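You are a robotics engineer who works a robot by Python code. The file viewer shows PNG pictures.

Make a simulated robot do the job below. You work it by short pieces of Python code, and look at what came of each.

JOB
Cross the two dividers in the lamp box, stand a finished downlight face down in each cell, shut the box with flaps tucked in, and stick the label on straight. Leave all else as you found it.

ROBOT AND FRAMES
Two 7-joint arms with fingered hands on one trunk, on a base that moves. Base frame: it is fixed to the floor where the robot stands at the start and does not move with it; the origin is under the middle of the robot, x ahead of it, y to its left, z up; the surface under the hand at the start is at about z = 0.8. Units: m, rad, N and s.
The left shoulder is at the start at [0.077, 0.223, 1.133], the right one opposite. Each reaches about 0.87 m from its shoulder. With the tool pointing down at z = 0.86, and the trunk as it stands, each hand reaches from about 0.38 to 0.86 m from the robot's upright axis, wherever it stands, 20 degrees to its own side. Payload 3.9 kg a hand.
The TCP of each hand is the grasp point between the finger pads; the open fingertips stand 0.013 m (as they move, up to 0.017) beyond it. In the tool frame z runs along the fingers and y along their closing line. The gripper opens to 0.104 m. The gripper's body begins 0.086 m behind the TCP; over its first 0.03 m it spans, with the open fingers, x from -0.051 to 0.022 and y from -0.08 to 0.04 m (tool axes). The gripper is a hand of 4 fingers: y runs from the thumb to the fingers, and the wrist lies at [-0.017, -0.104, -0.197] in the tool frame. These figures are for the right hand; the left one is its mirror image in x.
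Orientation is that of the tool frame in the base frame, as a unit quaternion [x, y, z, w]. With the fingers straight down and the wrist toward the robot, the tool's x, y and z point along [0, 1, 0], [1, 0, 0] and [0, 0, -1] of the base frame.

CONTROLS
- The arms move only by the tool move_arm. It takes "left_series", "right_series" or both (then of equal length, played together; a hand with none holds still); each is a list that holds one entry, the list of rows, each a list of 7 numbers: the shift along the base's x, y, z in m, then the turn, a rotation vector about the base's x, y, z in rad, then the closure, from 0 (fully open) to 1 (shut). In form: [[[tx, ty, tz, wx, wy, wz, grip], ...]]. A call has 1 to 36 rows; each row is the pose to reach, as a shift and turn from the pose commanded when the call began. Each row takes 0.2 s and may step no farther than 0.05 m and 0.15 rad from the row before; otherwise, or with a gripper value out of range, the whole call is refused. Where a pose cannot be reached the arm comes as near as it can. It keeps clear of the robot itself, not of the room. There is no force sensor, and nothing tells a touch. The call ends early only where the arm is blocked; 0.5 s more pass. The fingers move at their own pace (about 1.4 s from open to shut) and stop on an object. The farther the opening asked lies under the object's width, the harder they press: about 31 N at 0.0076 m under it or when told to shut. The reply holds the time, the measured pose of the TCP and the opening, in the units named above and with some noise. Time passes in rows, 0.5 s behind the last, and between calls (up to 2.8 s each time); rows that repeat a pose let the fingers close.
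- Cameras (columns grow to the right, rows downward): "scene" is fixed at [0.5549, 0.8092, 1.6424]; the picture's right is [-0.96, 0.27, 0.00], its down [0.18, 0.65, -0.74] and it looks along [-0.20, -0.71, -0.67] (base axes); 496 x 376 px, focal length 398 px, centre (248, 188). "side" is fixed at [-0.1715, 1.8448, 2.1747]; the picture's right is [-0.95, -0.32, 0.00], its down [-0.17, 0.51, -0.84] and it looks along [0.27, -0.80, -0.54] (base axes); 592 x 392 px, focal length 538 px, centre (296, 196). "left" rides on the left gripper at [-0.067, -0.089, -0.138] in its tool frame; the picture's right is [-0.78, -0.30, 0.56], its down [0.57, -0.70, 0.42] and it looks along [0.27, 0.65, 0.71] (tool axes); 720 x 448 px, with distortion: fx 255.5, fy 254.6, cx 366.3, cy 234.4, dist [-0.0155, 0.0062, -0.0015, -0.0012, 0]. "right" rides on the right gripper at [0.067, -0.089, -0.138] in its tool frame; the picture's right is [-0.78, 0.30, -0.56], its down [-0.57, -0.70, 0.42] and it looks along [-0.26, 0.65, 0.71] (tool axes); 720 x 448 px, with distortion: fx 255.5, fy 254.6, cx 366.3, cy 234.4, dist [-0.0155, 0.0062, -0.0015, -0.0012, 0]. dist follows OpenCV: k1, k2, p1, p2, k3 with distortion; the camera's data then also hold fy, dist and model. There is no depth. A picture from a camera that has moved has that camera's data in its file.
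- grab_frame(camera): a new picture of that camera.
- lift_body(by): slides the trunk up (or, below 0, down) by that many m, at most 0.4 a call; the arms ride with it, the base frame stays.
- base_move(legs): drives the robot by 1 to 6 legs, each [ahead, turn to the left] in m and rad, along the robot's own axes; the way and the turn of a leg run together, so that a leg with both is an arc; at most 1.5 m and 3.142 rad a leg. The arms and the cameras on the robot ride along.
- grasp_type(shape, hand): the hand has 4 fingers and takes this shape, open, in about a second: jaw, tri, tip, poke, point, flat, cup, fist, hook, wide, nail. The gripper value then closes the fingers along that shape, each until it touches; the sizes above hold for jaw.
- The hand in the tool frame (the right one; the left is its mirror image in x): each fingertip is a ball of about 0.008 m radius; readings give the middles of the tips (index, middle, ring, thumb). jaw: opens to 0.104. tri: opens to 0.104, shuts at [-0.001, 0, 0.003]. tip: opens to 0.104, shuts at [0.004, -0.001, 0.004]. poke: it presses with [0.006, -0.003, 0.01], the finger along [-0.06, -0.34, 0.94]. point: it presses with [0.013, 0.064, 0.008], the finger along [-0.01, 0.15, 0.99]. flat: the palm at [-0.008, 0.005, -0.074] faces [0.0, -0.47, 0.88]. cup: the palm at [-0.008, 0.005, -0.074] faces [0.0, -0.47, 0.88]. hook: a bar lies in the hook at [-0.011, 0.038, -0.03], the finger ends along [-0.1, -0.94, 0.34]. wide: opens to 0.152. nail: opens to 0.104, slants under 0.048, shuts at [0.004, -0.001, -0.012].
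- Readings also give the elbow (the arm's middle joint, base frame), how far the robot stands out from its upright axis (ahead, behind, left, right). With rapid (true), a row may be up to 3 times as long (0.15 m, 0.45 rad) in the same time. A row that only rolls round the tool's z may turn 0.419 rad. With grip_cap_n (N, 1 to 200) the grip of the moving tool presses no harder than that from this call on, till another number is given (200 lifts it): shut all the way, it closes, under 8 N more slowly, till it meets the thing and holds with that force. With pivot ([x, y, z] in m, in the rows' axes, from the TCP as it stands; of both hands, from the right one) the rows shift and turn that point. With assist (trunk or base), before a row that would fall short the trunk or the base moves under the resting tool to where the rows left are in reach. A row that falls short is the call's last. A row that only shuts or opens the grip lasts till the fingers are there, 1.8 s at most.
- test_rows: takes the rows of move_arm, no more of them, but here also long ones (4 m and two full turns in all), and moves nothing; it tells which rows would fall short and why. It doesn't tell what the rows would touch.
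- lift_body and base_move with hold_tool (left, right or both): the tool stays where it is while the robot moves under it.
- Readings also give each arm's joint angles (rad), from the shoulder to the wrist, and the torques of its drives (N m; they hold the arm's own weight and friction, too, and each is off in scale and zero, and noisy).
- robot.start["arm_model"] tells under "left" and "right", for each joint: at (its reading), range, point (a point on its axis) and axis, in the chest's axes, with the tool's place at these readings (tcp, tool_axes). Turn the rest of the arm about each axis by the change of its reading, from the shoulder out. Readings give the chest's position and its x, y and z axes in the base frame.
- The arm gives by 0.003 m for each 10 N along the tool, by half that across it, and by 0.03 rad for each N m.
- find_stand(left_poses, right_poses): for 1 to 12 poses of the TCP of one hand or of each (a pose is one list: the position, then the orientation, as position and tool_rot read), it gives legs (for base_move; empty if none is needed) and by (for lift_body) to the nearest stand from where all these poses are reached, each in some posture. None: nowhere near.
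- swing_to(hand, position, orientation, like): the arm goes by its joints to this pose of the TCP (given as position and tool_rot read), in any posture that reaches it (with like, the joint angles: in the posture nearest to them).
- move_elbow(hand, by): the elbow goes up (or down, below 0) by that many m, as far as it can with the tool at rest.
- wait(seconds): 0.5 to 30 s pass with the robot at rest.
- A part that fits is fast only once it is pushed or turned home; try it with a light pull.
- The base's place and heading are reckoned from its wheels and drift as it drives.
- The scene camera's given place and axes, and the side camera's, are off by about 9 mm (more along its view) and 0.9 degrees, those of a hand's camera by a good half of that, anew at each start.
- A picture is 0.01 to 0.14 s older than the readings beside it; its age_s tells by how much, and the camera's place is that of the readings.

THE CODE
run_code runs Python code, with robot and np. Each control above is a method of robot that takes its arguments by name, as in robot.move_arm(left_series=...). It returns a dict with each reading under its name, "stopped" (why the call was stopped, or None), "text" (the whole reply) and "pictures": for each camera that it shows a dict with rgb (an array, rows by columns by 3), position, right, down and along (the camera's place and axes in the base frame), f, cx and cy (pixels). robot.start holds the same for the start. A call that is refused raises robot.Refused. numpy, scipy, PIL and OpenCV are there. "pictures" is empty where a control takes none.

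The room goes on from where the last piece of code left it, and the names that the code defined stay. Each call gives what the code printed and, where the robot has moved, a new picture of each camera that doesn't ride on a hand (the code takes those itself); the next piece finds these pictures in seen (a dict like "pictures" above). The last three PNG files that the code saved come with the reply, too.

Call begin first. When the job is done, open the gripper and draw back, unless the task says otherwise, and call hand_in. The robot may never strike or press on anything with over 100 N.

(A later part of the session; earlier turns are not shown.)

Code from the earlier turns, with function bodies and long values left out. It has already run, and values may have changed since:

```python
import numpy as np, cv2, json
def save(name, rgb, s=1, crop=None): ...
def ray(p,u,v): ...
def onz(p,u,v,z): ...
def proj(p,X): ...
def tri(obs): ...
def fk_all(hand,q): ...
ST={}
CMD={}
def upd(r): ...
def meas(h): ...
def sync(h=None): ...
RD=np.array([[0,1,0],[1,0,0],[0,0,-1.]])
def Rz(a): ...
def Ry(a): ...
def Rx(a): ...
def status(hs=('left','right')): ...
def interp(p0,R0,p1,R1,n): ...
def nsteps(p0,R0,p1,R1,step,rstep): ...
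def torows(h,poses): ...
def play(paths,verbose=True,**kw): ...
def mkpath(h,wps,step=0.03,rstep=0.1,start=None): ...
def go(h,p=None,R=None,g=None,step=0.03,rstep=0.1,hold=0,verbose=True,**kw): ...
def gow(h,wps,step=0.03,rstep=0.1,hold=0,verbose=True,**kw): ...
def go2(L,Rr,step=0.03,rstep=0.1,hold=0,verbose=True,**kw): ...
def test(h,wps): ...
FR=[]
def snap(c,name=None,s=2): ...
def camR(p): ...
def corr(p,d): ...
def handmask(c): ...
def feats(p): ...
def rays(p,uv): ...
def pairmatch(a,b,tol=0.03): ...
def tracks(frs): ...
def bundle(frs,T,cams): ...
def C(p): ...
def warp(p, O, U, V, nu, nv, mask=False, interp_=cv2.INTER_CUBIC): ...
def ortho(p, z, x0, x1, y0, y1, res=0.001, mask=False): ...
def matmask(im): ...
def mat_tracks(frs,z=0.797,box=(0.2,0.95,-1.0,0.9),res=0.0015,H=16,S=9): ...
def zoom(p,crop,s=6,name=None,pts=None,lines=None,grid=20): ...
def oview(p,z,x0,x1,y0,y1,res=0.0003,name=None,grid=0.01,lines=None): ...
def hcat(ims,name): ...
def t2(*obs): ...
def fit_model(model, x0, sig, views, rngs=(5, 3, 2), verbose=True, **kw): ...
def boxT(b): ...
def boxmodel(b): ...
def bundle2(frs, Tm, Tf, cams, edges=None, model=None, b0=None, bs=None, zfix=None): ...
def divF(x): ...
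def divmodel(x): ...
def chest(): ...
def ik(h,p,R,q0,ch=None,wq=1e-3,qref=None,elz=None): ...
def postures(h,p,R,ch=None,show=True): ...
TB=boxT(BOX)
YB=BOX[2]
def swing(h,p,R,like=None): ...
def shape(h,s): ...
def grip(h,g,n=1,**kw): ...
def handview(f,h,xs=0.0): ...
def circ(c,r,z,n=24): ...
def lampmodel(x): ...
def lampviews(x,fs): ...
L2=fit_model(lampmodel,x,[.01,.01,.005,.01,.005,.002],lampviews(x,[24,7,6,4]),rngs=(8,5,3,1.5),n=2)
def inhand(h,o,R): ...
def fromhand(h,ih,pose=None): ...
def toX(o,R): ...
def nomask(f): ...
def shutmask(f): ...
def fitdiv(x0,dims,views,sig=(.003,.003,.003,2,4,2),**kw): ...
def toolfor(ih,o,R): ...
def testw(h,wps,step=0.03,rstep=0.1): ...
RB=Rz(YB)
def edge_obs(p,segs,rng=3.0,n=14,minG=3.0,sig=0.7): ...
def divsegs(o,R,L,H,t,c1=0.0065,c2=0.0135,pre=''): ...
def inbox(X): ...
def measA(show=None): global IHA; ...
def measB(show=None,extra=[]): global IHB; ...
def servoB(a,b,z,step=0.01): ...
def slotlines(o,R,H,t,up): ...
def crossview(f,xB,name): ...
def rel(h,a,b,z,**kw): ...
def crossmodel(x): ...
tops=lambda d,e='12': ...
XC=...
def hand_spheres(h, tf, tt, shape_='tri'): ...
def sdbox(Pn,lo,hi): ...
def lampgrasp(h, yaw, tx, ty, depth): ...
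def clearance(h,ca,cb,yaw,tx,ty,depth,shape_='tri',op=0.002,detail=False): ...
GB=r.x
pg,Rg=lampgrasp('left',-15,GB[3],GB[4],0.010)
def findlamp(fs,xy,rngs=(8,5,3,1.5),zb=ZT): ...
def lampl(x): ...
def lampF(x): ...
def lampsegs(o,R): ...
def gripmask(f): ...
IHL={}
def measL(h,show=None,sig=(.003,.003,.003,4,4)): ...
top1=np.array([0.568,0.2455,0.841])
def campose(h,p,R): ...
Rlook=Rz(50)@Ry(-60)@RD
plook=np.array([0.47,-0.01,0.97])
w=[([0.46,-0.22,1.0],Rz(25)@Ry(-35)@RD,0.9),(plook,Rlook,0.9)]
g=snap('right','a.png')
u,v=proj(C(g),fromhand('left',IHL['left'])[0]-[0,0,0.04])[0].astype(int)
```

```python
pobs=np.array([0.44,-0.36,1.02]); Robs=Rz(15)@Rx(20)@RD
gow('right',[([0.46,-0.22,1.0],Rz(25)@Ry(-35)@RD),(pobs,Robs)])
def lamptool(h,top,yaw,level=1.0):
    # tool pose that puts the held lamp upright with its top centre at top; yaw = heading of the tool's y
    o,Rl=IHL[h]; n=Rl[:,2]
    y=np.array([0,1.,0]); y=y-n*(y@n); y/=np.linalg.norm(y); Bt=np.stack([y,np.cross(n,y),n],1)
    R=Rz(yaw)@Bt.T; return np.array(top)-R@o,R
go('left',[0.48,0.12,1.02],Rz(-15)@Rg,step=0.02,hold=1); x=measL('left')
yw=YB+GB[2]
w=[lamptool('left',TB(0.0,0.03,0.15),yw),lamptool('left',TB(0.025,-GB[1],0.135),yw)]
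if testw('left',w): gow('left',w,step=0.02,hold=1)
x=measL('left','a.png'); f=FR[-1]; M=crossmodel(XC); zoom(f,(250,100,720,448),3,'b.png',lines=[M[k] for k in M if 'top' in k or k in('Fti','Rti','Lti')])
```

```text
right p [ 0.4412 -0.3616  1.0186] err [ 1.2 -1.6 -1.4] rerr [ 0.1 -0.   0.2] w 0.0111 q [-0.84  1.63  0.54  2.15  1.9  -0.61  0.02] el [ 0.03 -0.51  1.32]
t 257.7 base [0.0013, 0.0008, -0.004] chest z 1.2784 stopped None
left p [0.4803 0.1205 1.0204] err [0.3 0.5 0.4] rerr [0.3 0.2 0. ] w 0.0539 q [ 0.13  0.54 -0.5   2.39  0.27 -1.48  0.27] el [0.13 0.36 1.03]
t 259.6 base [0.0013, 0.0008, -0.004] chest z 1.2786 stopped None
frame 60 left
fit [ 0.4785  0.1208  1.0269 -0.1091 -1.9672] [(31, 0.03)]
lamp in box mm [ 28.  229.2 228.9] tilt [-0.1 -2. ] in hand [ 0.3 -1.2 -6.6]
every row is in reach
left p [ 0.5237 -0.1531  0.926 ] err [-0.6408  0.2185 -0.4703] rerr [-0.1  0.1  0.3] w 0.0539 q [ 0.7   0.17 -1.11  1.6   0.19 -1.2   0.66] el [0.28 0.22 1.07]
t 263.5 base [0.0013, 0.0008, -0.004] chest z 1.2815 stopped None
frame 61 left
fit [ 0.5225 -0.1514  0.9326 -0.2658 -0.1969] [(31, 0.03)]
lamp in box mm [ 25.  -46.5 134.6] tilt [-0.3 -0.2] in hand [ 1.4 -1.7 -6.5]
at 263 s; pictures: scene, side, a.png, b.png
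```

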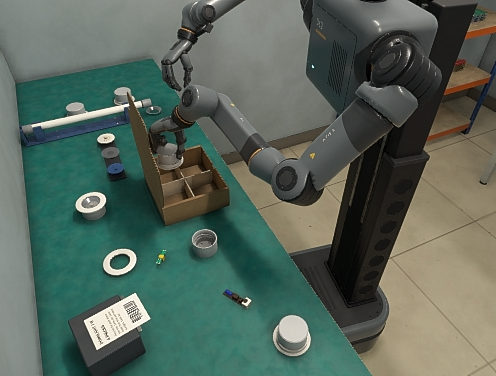

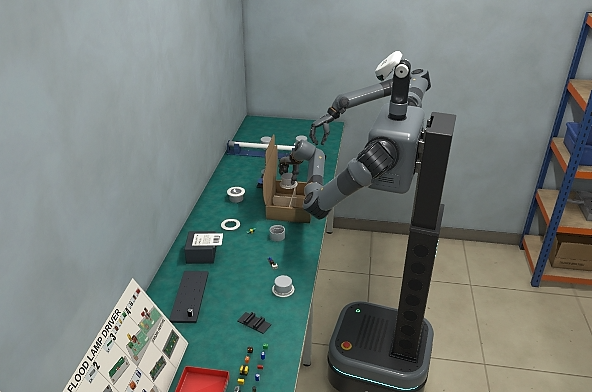

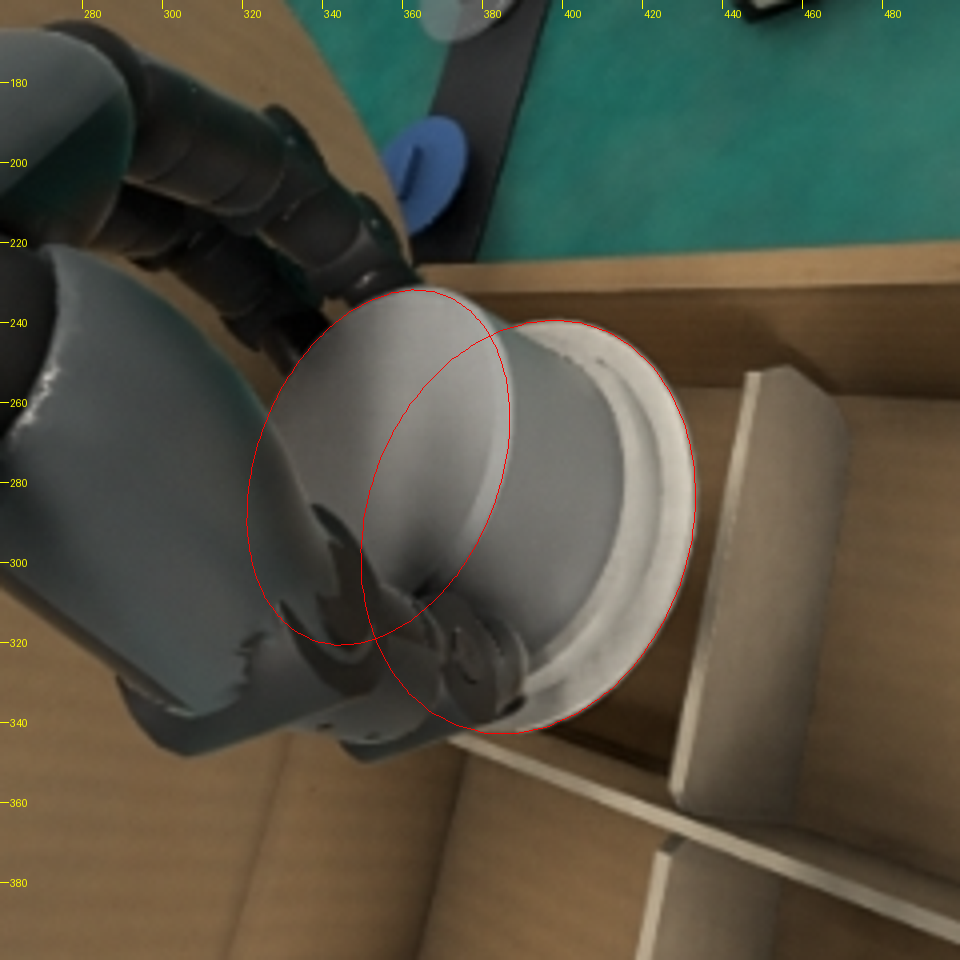

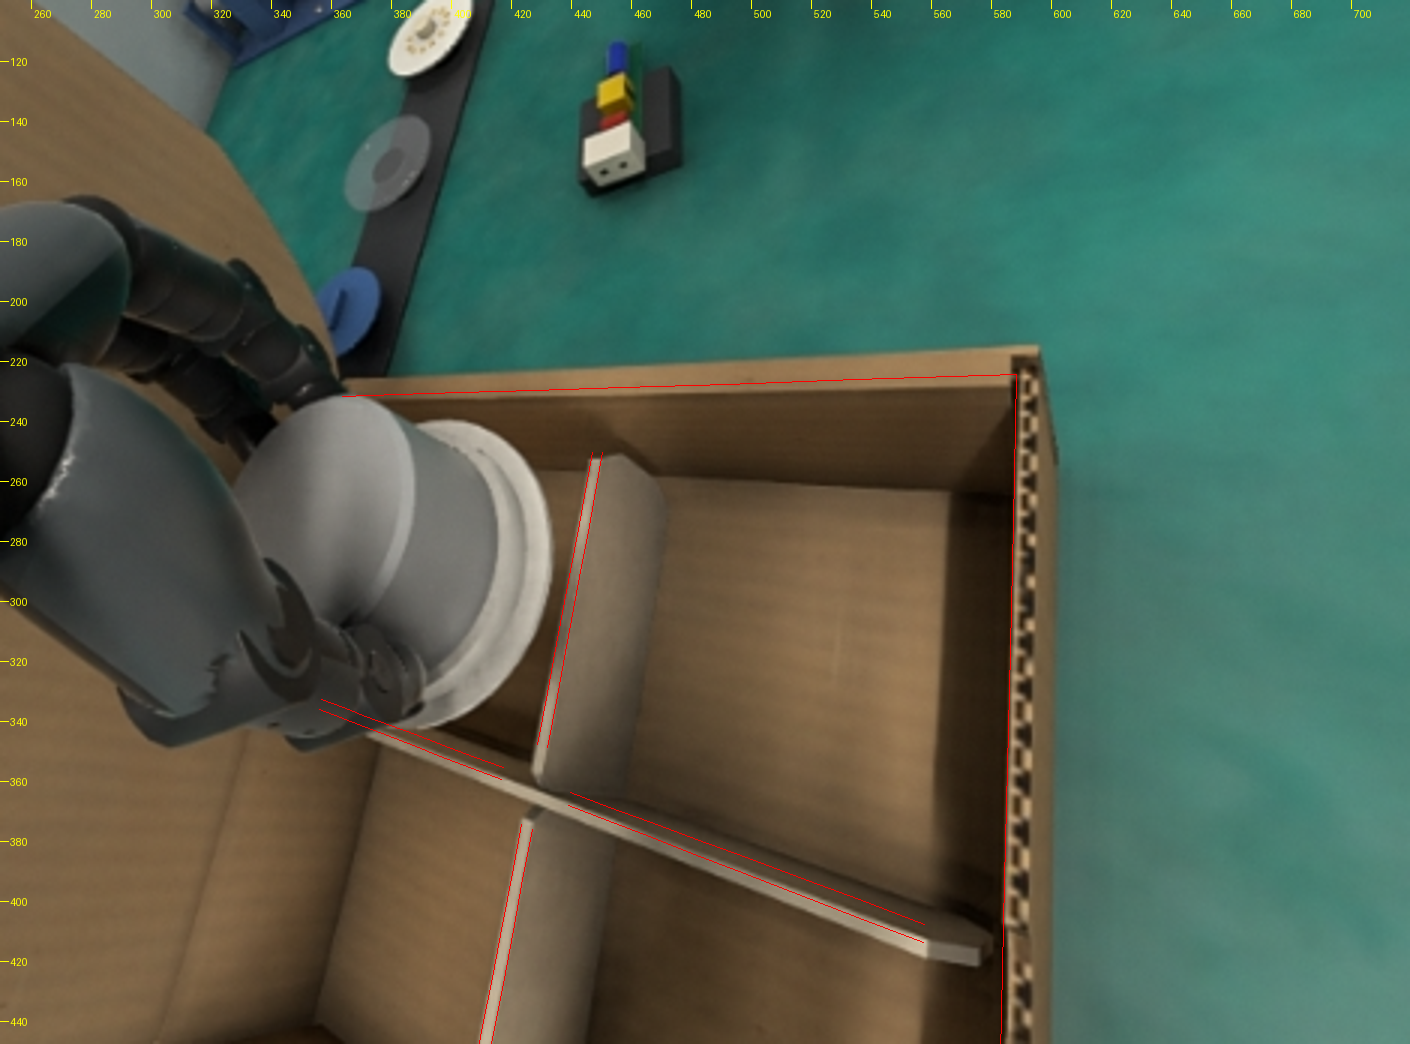

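```python
def crossov(f,name,crop=None,s=3):
    M=crossmodel(XC); zoom(f,crop or ((250,100,720,448) if f['cam']=='left' else (0,100,470,448)),s,name,lines=[M[k] for k in M if 'top' in k or k in('Fti','Rti','Lti')])
gow('left',[lamptool('left',TB(0.046,-0.0482,0.125),yw),lamptool('left',TB(0.046,-0.0482,0.085),yw)],step=0.008,hold=1)
x=measL('left'); crossov(FR[-1],'a.png')
g=snap('right'); crossov(g,'b.png',(0,60,400,400))
```

```text
left p [ 0.5438 -0.1512  0.8754] err [-0.8973 -0.0478 -1.0334] rerr [0.1 0.2 0.1] w 0.0539 q [ 0.69  0.14 -1.13  1.42  0.18 -1.05  0.65] el [0.27 0.21 1.07]
t 265.7 base [0.0013, 0.0008, -0.004] chest z 1.2814 stopped None
frame 62 left
fit [ 0.5447 -0.1509  0.8818 -1.0288  2.3527] [(29, 0.13)]
lamp in box mm [ 46.9 -49.8  83.8] tilt [-1.   2.4] in hand [ 1.6  0.8 -6.2]
frame 63 right
at 266 s; pictures: scene, side, a.png, b.png
```

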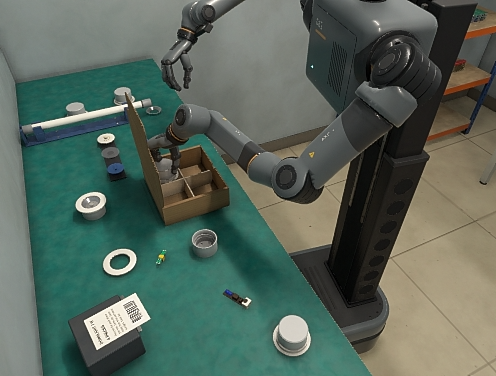

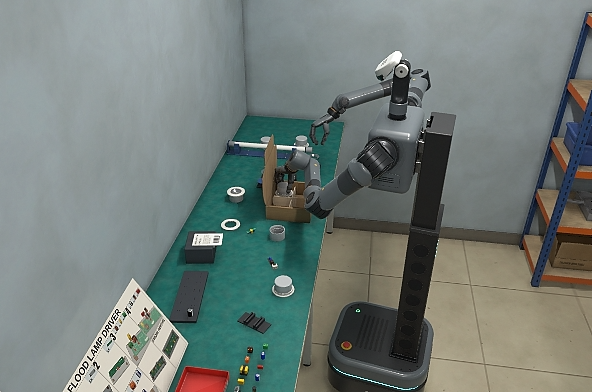

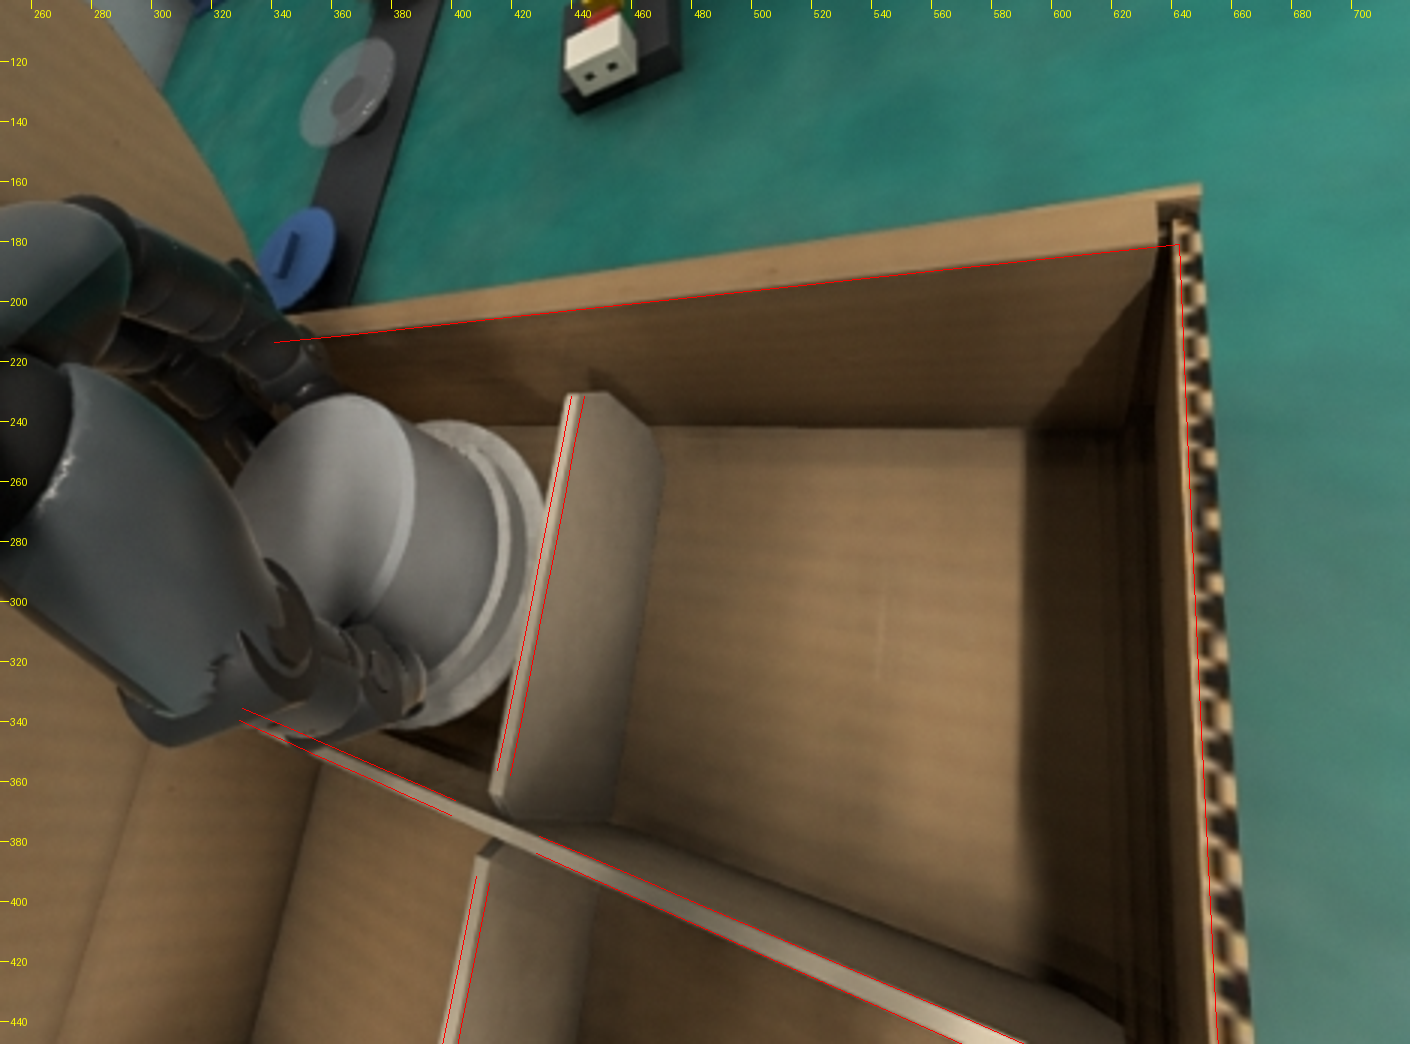

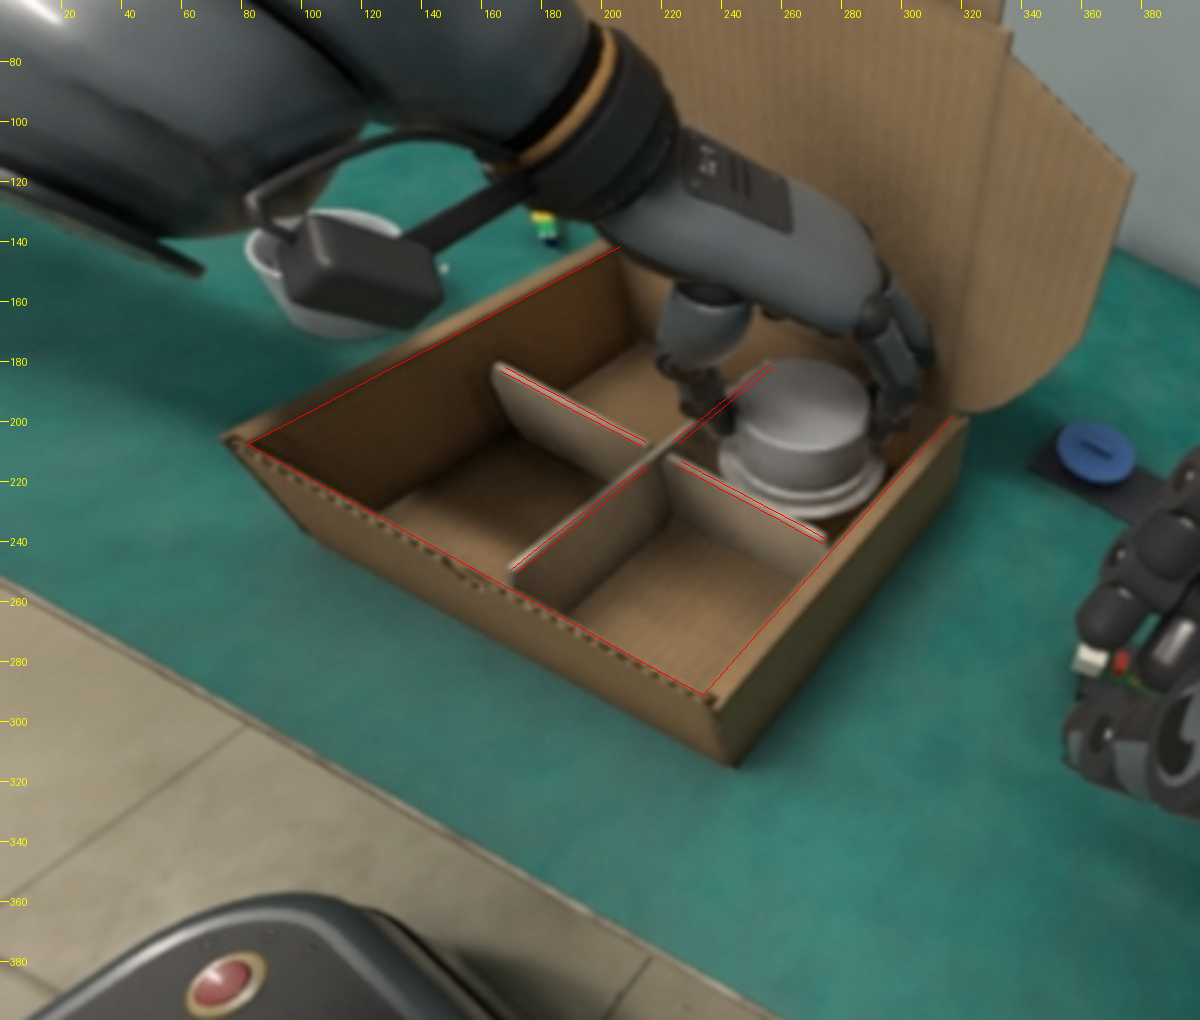

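```python
rel('left',0,0,-0.0375,step=0.005,hold=1)
crossov(snap('left'),'a.png')
grip('left',0.36,2)
rel('left',0,0,0.025,step=0.005,verbose=False)
gow('left',[(CMD['left'][0]+RB@np.array([-0.012,0.01,0.04]),),(TB(-0.03,0.08,0.17),Rz(YB-25)@RD)],step=0.02,hold=1)
f=snap('left'); crossov(f,'b.png')
```

```text
left p [ 0.5443 -0.1515  0.8392] err [-0.3973 -0.3478  0.2666] rerr [0.1 0.2 0.1] w 0.0539 q [ 0.68  0.12 -1.17  1.32  0.14 -0.96  0.68] el [0.27 0.21 1.06]
t 267.7 base [0.0013, 0.0008, -0.004] chest z 1.2813 stopped None
frame 64 left
g 0.36 w 0.067 [[-0.011, 0.0404, 0.0045], [0.0111, 0.0416, 0.0047], [0.0303, -0.0075, -0.0549], [0.0002, -0.043, 0.0026]]
left p [ 0.4469 -0.0358  0.9681] err [0.1244 0.3116 0.1   ] rerr [-0.3 -0.  -0. ] w 0.0666 q [ 0.39  0.36 -1.    2.13  0.02 -1.59  0.93] el [0.21 0.29 1.03]
t 273.3 base [0.0013, 0.0008, -0.004] chest z 1.2811 stopped None
frame 65 left
at 273 s; pictures: scene, side, a.png, b.png
```

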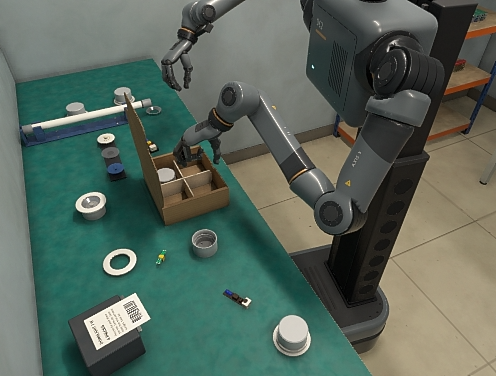

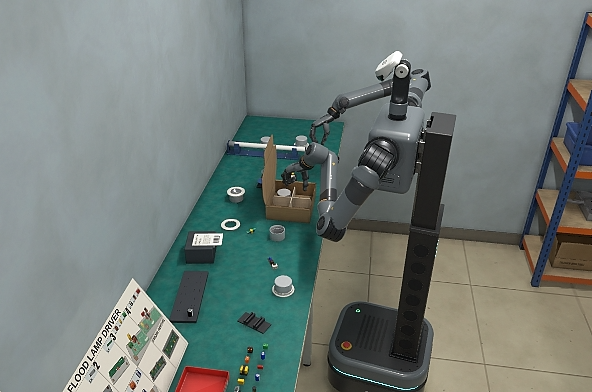

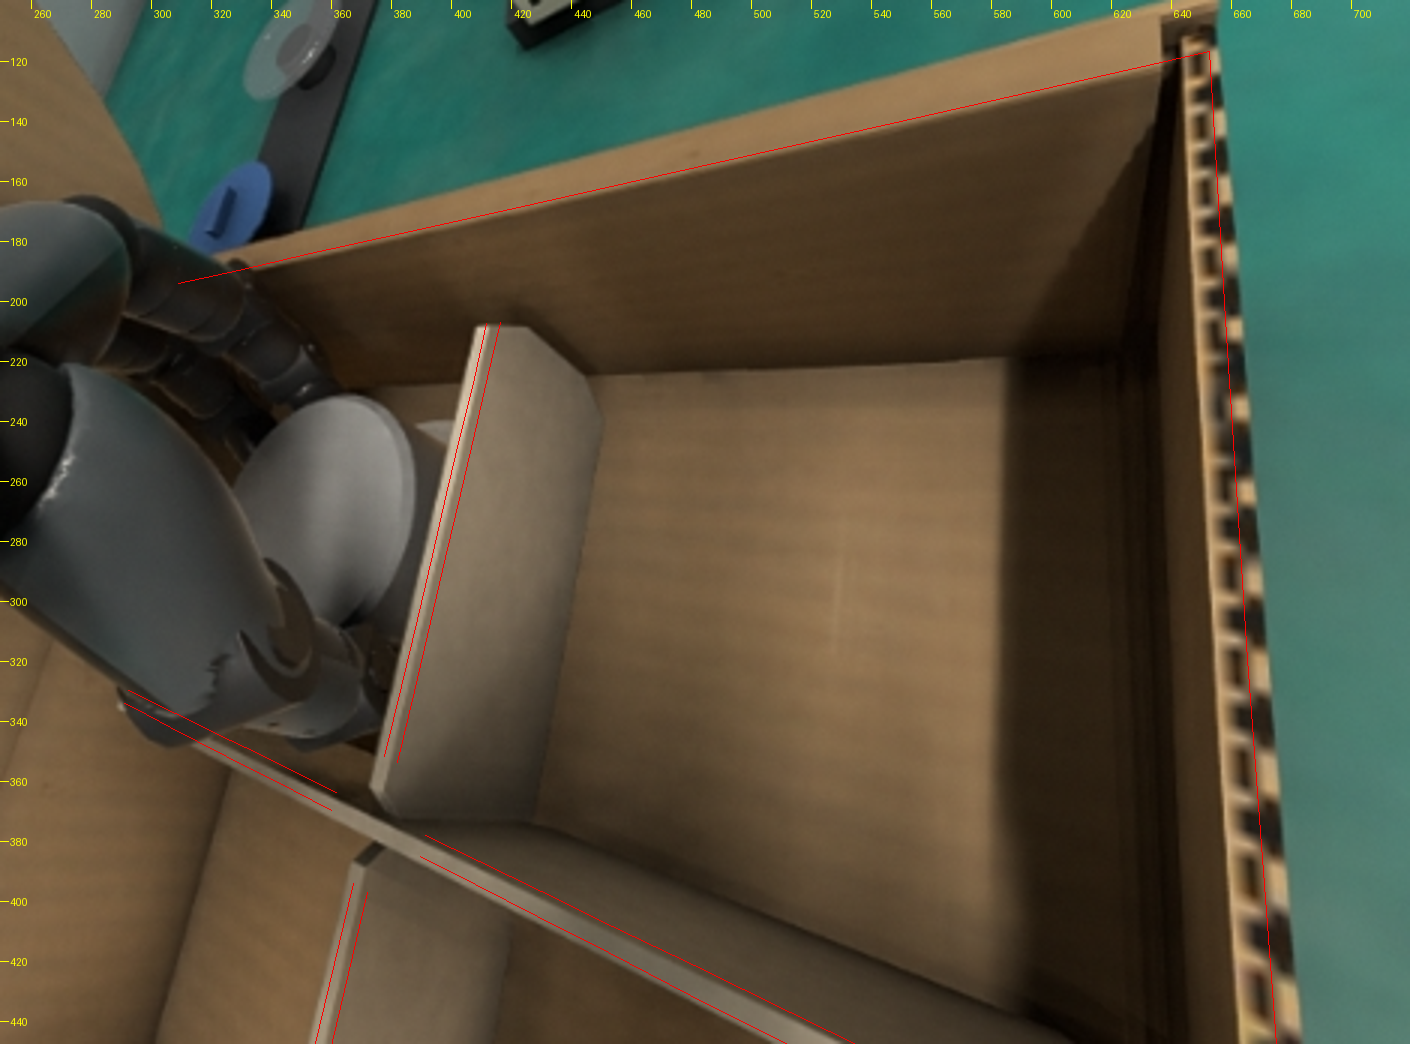

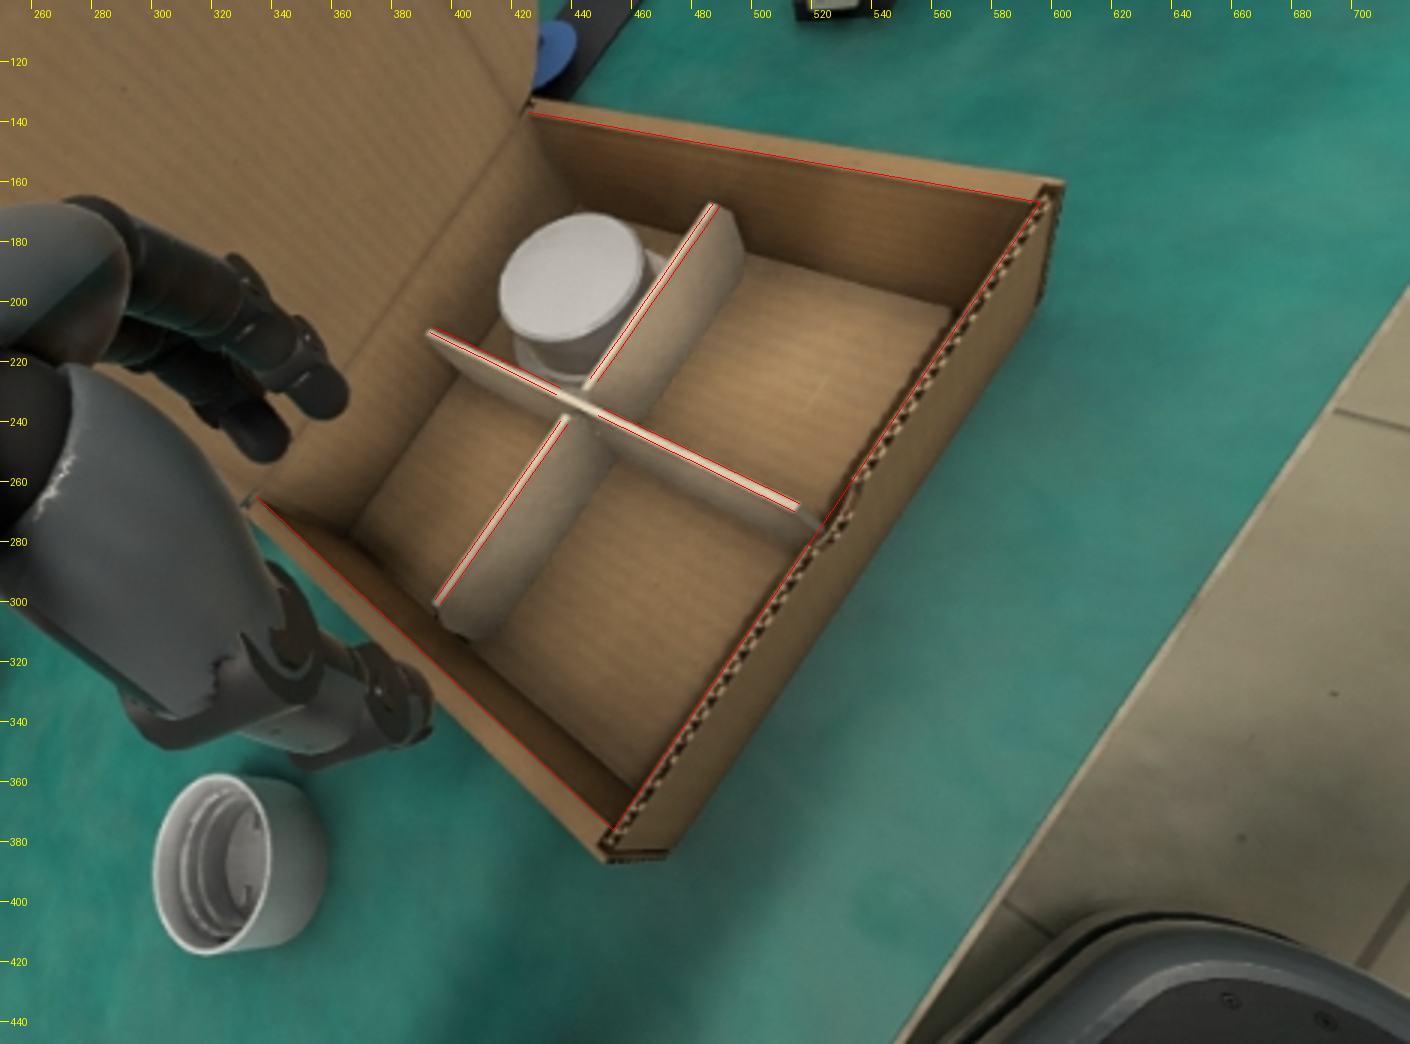

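```python
GF=np.array([0.0508,0.0582,-52.5,1.0,4.0])
top2=np.array([L2[0],L2[1],0.841]); pg,Rg=lampgrasp('left',25,GF[3],GF[4],0.010)
w=[([0.50,0.20,0.98],Rz(0)@RD,0.15),([0.45,0.40,0.96],Rz(20)@RD),(top2+pg+[0,0,0.08],Rg),(top2+pg+[0,0,0.035],Rg)]
if testw('left',w): gow('left',w,hold=2)
upd(robot.wait(seconds=1)); f=snap('left'); x=findlamp([f],L2[:2]); print(x[:2]-L2[:2])
zoom(f,(250,150,550,420),4,'a.png',lines=lampl(L2))
```

```text
every row is in reach
left p [0.3435 0.4239 0.8685] err [ 0.6387  0.0905 -1.0032] rerr [ 0.2 -0.1 -0. ] w 0.0885 q [-0.73  0.65 -0.01  2.26  0.02 -0.97  0.81] el [-0.1   0.38  1.1 ]
t 278.4 base [0.0013, 0.0008, -0.004] chest z 1.282 stopped None
frame 66 left
fit [0.3432 0.4231] [(52, 0.07)]
[ 0.0011 -0.0007]
at 279 s; pictures: scene, side, a.png
```

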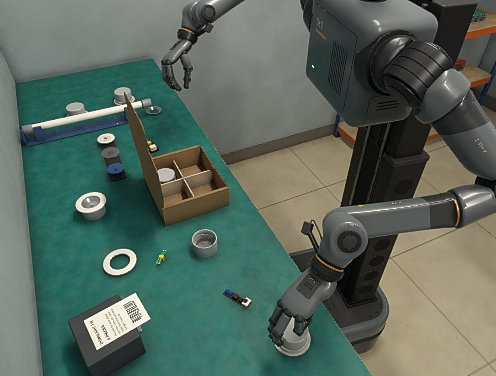

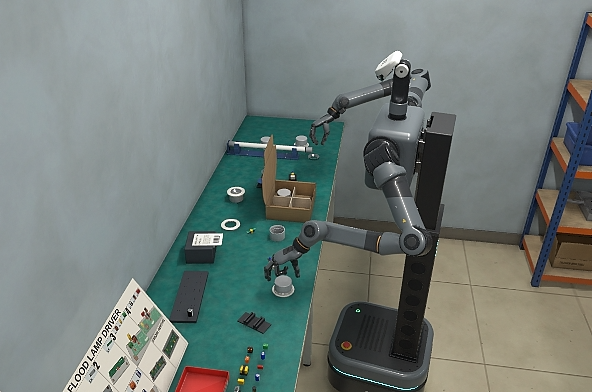

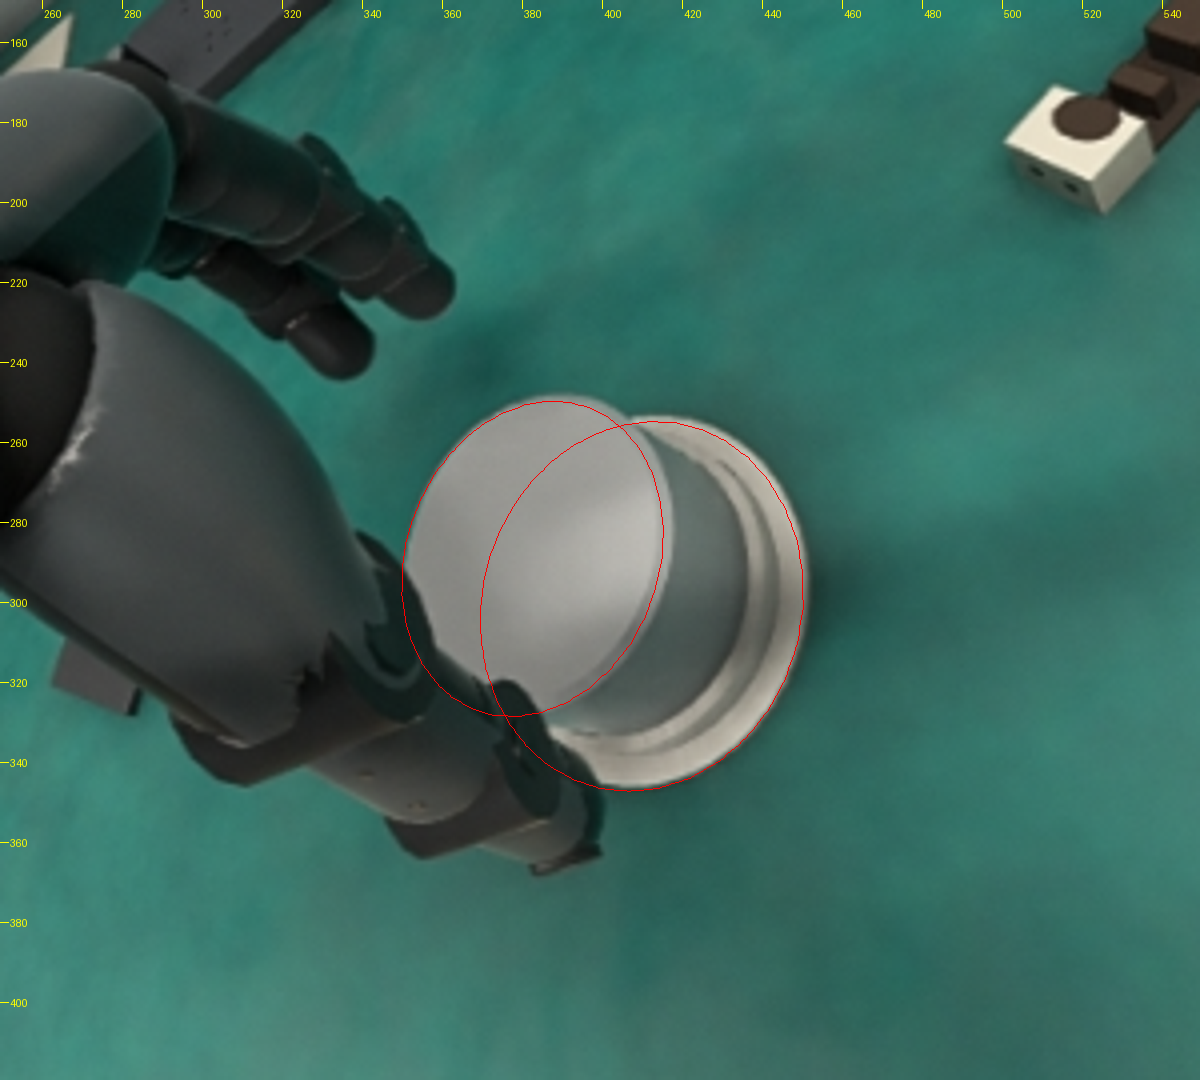

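```python
top2=np.array([0.3426,0.4235,0.841])
go('left',top2+pg,Rg,step=0.01,hold=1)
grip('left',0.6,3,grip_cap_n=18)
assert 0.05<ST['left_width']<0.065
IHL['left']=inhand('left',top2,np.eye(3))
go('left',CMD['left'][0]+[0,0,0.02],step=0.006,verbose=False)
go('left',CMD['left'][0]+[0,0,0.08],step=0.02,hold=1)
x=measL('left','a.png')
w=[([0.48,0.38,1.0],Rz(-15)@Rg),([0.53,0.22,1.08],Rz(-40)@Rg),([0.48,0.15,1.16],Rz(-50)@Rg)]
assert testw('left',w); gow('left',w,step=0.02)
pp=np.array([0.46,-0.30,1.02]); Rr=Rz(15)@Ry(-20)@RD
swing('right',pp,Rr,postures('right',pp,Rr,show=False)[1][0])
w=[([0.46,-0.22,1.0],Rz(25)@Ry(-35)@RD,0.9),(plook,Rlook,0.9)]
assert testw('right',w); gow('right',w,hold=1)
g=snap('right'); u,v=proj(C(g),fromhand('left',IHL['left'])[0]-[0,0,0.04])[0].astype(int); zoom(g,(u-60,v-60,u+60,v+50),6,'b.png')
```

```text
left p [0.3437 0.4241 0.8352] err [0.4177 0.5512 0.6968] rerr [ 0.2 -0.1 -0. ] w 0.0885 q [-0.7   0.62 -0.06  2.17 -0.04 -0.9   0.83] el [-0.1   0.38  1.09]
t 280.6 base [0.0013, 0.0008, -0.004] chest z 1.2804 stopped None
g 0.6 w 0.0571 [[-0.0098, 0.0358, 0.0041], [0.0113, 0.035, 0.0038], [0.0303, -0.007, -0.0615], [-0.0001, -0.038, 0.0031]]
left p [0.3431 0.4236 0.9368] err [-0.1823  0.0512  2.2968] rerr [ 0.1 -0.2 -0. ] w 0.057 q [-0.77  0.73  0.11  2.44  0.16 -1.12  0.8 ] el [-0.1   0.4   1.12]
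t 284.8 base [0.0013, 0.0008, -0.004] chest z 1.2821 stopped None
frame 67 left
fit [ 0.3419  0.4215  0.9404  2.1189 -1.8114] [(29, 0.02)]
lamp in box mm [-55.2 548.8 142.4] tilt [ 2.1 -1.8] in hand [-1.2 -1.9 -3.7]
every row is in reach
left p [0.4806 0.1512 1.1597] err [ 0.6  1.2 -0.3] rerr [ 0.2 -0.1 -0. ] w 0.0565 q [ 0.53  0.94 -0.3   2.48  0.92 -1.68  0.64] el [0.22 0.43 1.15]
t 290.1 base [0.0013, 0.0008, -0.004] chest z 1.2819 stopped None
right p [ 0.4602 -0.3013  1.0193] err [ 0.2 -1.3 -0.7] rerr [-0.2  0.3  0.1] w 0.0111 q [-0.47  0.73  0.1   2.48  0.61 -0.88  0.17] el [-0.03 -0.41  1.08]
t 292.3 base [0.0013, 0.0008, -0.004] chest z 1.2824 stopped None
every row is in reach
right p [ 0.4694 -0.0113  0.9689] err [-0.6 -1.3 -1.1] rerr [-0.2 -0.   0.1] w 0.0111 q [-0.01  0.81 -0.84  2.09  0.77  0.27 -0.27] el [ 0.09 -0.42  1.07]
t 295.8 base [0.0013, 0.0008, -0.004] chest z 1.2821 stopped None
frame 68 right
at 296 s; pictures: scene, side, a.png, b.png
```

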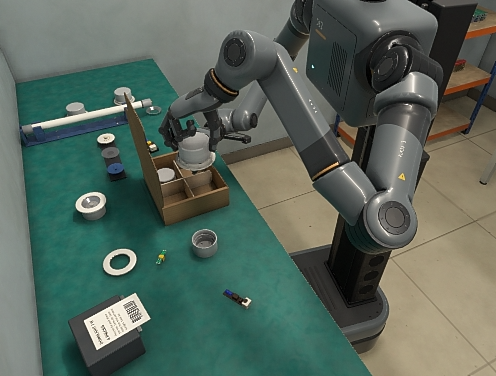

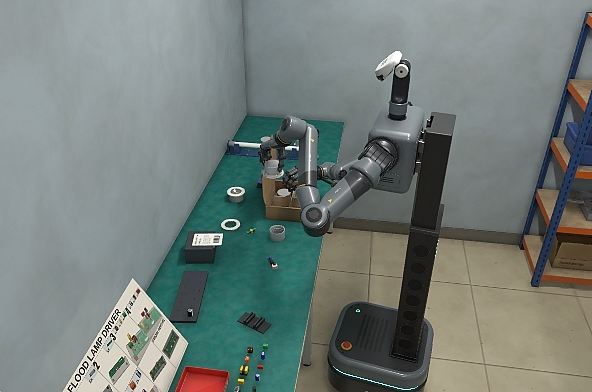

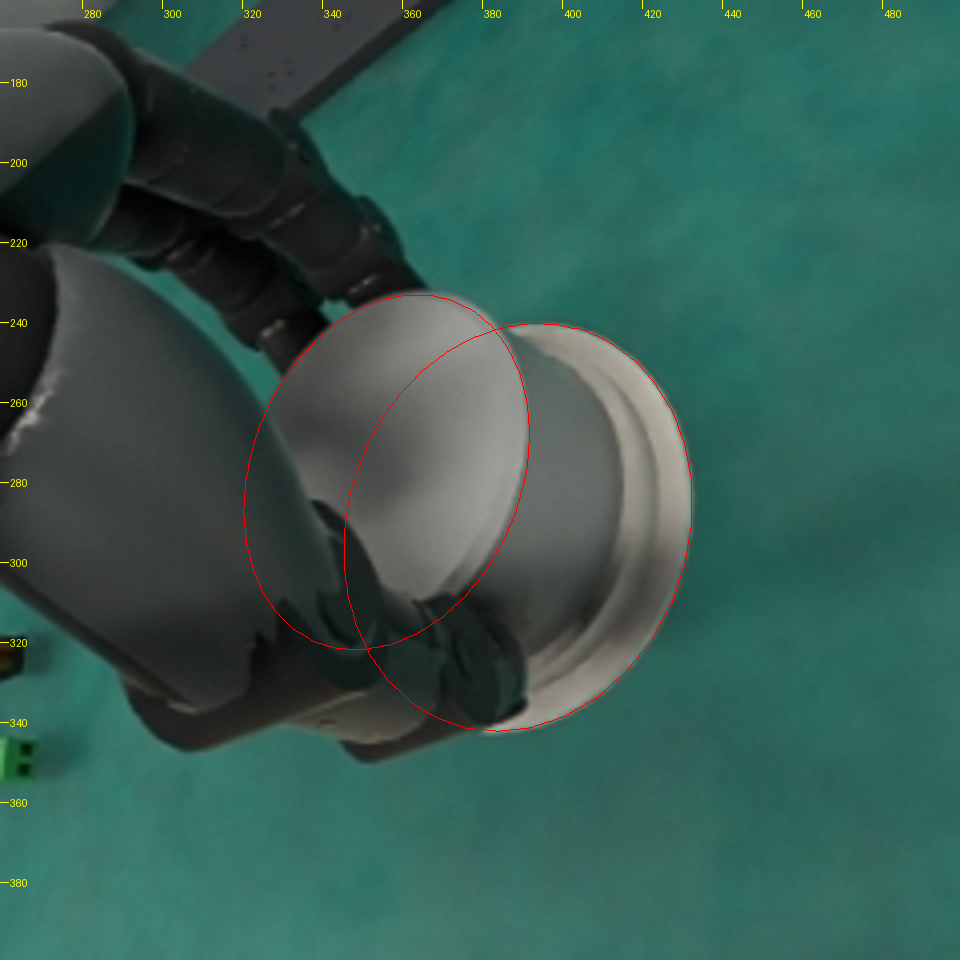

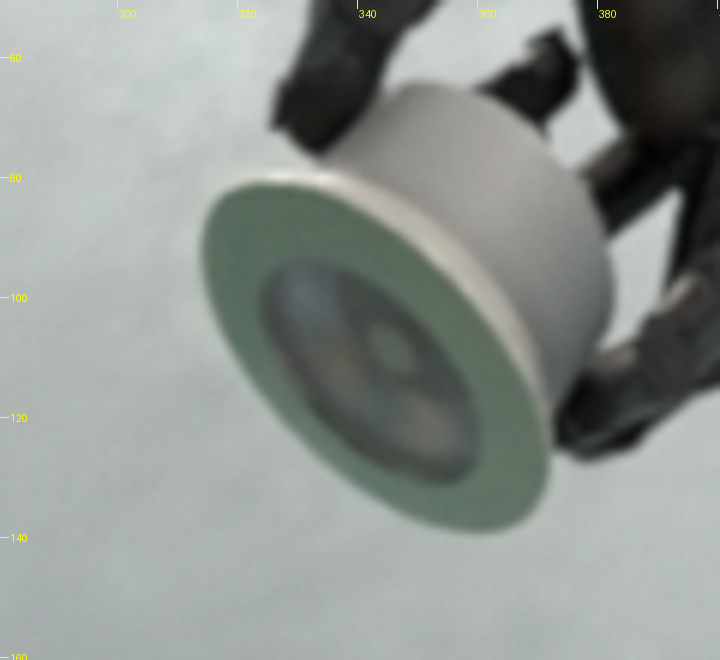

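```python
gow('right',[([0.46,-0.22,1.0],Rz(25)@Ry(-35)@RD),(pobs,Robs)])
go('left',[0.48,0.12,1.02],Rz(-60)@Rg,step=0.02,hold=1); x=measL('left')
yw=YB+GF[2]
w=[lamptool('left',TB(-GF[0],GF[1],0.135),yw)]
assert testw('left',w); gow('left',w,step=0.02,hold=1)
x=measL('left')
gow('left',[lamptool('left',TB(-GF[0],GF[1],0.122),yw)],step=0.008,hold=1)
x=measL('left'); crossov(FR[-1],'a.png')
```

```text
right p [ 0.4417 -0.3602  1.0186] err [ 1.7 -0.2 -1.4] rerr [ 0.1 -0.  -0.2] w 0.0111 q [-0.4   1.08  0.36  2.2   1.47 -1.1   0.11] el [ 0.01 -0.48  1.16]
t 299.3 base [0.0013, 0.0008, -0.004] chest z 1.2808 stopped None
left p [0.4794 0.1198 1.0208] err [-0.6 -0.2  0.8] rerr [-0.  -0.  -0.1] w 0.0538 q [ 0.3   0.91 -0.58  2.39  0.62 -1.31  0.45] el [0.17 0.43 1.11]
t 301.5 base [0.0013, 0.0008, -0.004] chest z 1.2808 stopped None
frame 69 left
fit [ 0.4778  0.1205  1.0263 -1.395  -0.9545] [(30, 0.04)]
lamp in box mm [ 27.3 229.  228.3] tilt [-1.4 -1. ] in hand [ 0.  -1.7 -5.5]
every row is in reach
left p [ 0.4306 -0.063   0.9275] err [-0.8674 -1.0857  0.0149] rerr [-0.1 -0.2  0. ] w 0.0539 q [ 0.45  0.47 -1.1   2.09  0.19 -1.32  0.6 ] el [0.22 0.32 1.05]
t 304.2 base [0.0013, 0.0008, -0.004] chest z 1.2808 stopped None
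frame 70 left
fit [ 0.4304 -0.0612  0.9332 -0.2581  0.2754] [(29, 0.04)]
lamp in box mm [-50.5  58.1 135.2] tilt [-0.3  0.3] in hand [ 1.6 -1.4 -5.6]
left p [ 0.4297 -0.0642  0.9148] err [-0.5615 -1.3074  0.546 ] rerr [0.  0.2 0. ] w 0.0542 q [ 0.44  0.46 -1.12  2.07  0.17 -1.29  0.61] el [0.21 0.32 1.04]
t 305.0 base [0.0013, 0.0008, -0.004] chest z 1.2808 stopped None
frame 71 left
fit [ 0.4284 -0.0619  0.92   -0.8699  0.5259] [(29, 0.03)]
lamp in box mm [-52.5  57.7 122. ] tilt [-0.9  0.5] in hand [ 1.2 -2.6 -5.1]
at 305 s; pictures: scene, side, a.png
```

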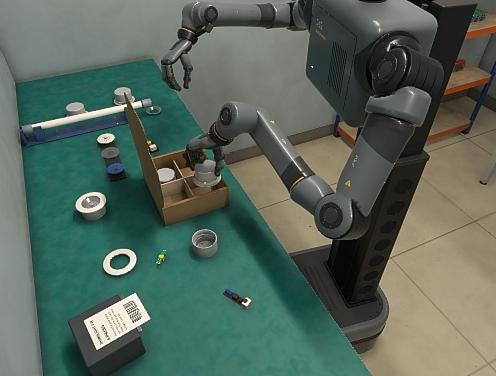

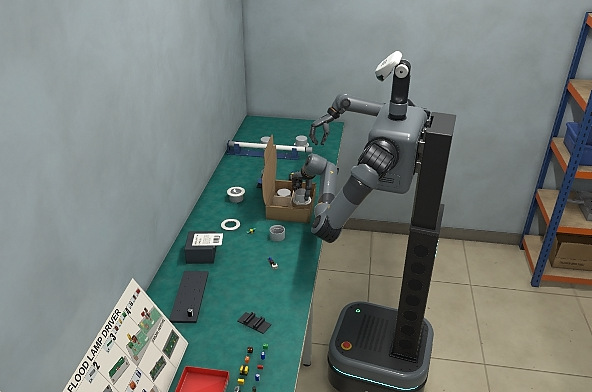

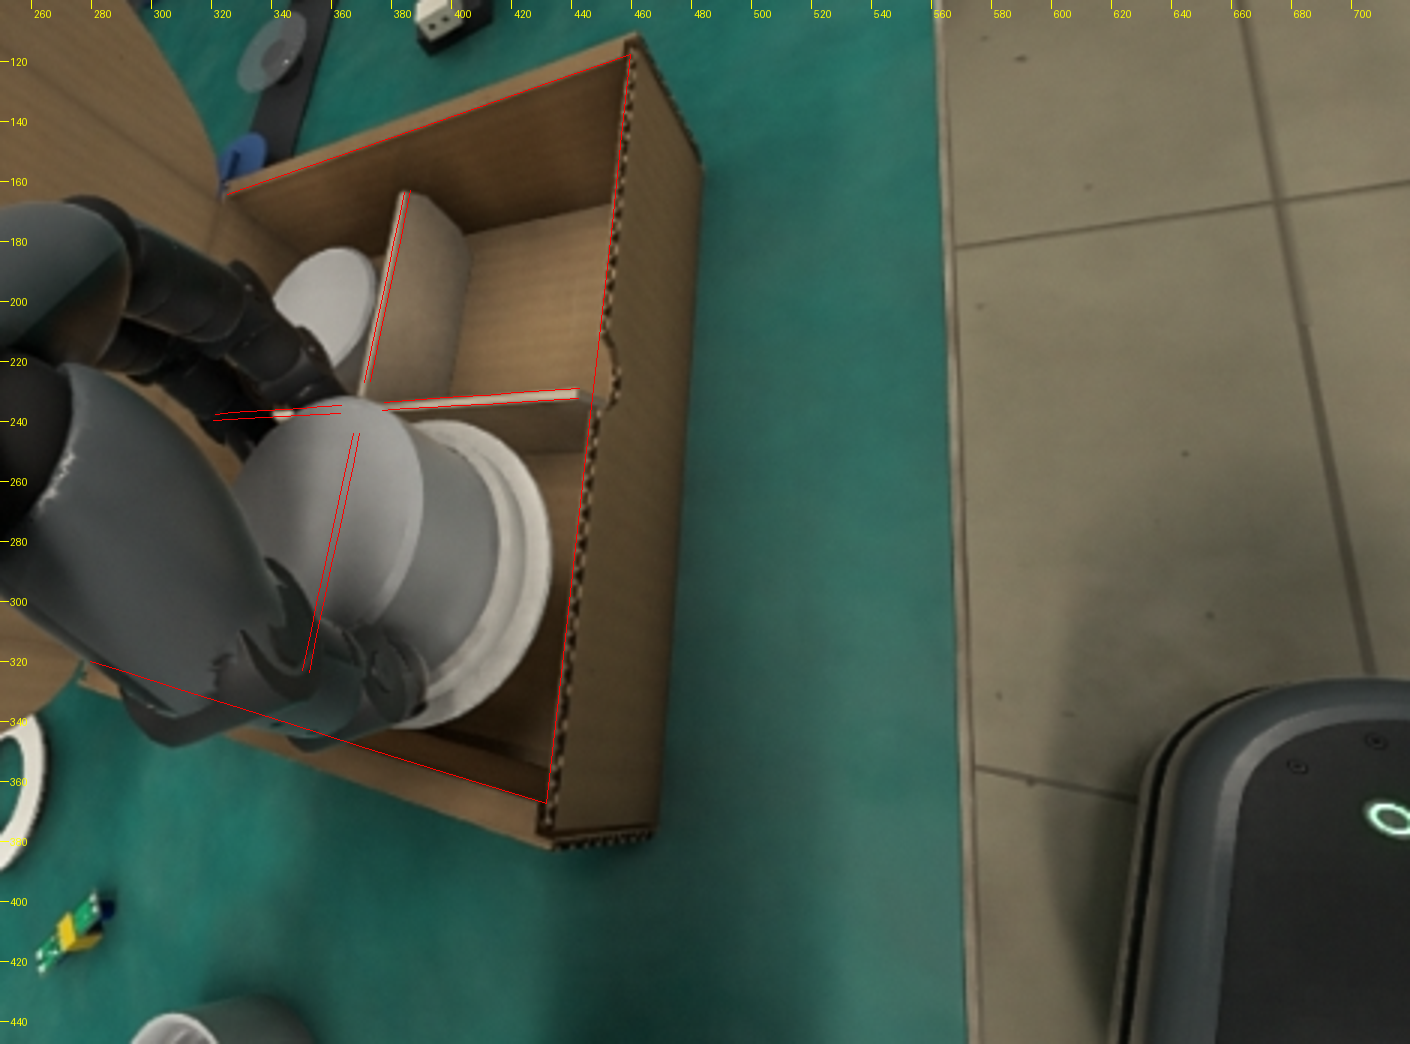

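```python
rel('left',0.003,0,-0.003,step=0.003,verbose=False)
rel('left',0,0,-0.04,step=0.006,hold=1); crossov(snap('left'),'a.png')
rel('left',0,0,-0.033,step=0.005,hold=1)
grip('left',0.36,2)
rel('left',0,0,0.045,step=0.006,verbose=False)
gow('left',[(CMD['left'][0]+[0,0,0.03],),(TB(-0.03,0.10,0.17),Rz(YB-25)@RD)],step=0.02,hold=1)
f=snap('left'); crossov(f,'b.png')
```

```text
left p [ 0.4342 -0.0631  0.8708] err [ 0.9825 -0.7197 -0.454 ] rerr [0.  0.2 0. ] w 0.0544 q [ 0.4   0.46 -1.15  1.96  0.12 -1.17  0.61] el [0.2  0.32 1.04]
t 307.5 base [0.0013, 0.0008, -0.004] chest z 1.2808 stopped None
frame 72 left
left p [ 0.433  -0.0617  0.8384] err [-0.2175  0.6803  0.146 ] rerr [-0.1 -0.   0. ] w 0.0544 q [ 0.38  0.45 -1.18  1.88  0.08 -1.08  0.63] el [0.19 0.32 1.04]
t 309.3 base [0.0013, 0.0008, -0.004] chest z 1.2811 stopped None
g 0.36 w 0.0675 [[-0.0108, 0.0405, 0.0041], [0.0109, 0.0415, 0.0044], [0.0306, -0.007, -0.0548], [0.0006, -0.0426, 0.0028]]
left p [ 0.4447 -0.0161  0.9678] err [ 1.3393  0.3053 -0.2   ] rerr [-0.3 -0.2  0.1] w 0.0675 q [ 0.35  0.42 -0.98  2.18  0.02 -1.57  0.92] el [0.19 0.31 1.03]
t 314.6 base [0.0013, 0.0008, -0.004] chest z 1.2814 stopped None
frame 73 left
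at 315 s; pictures: scene, side, a.png, b.png
```

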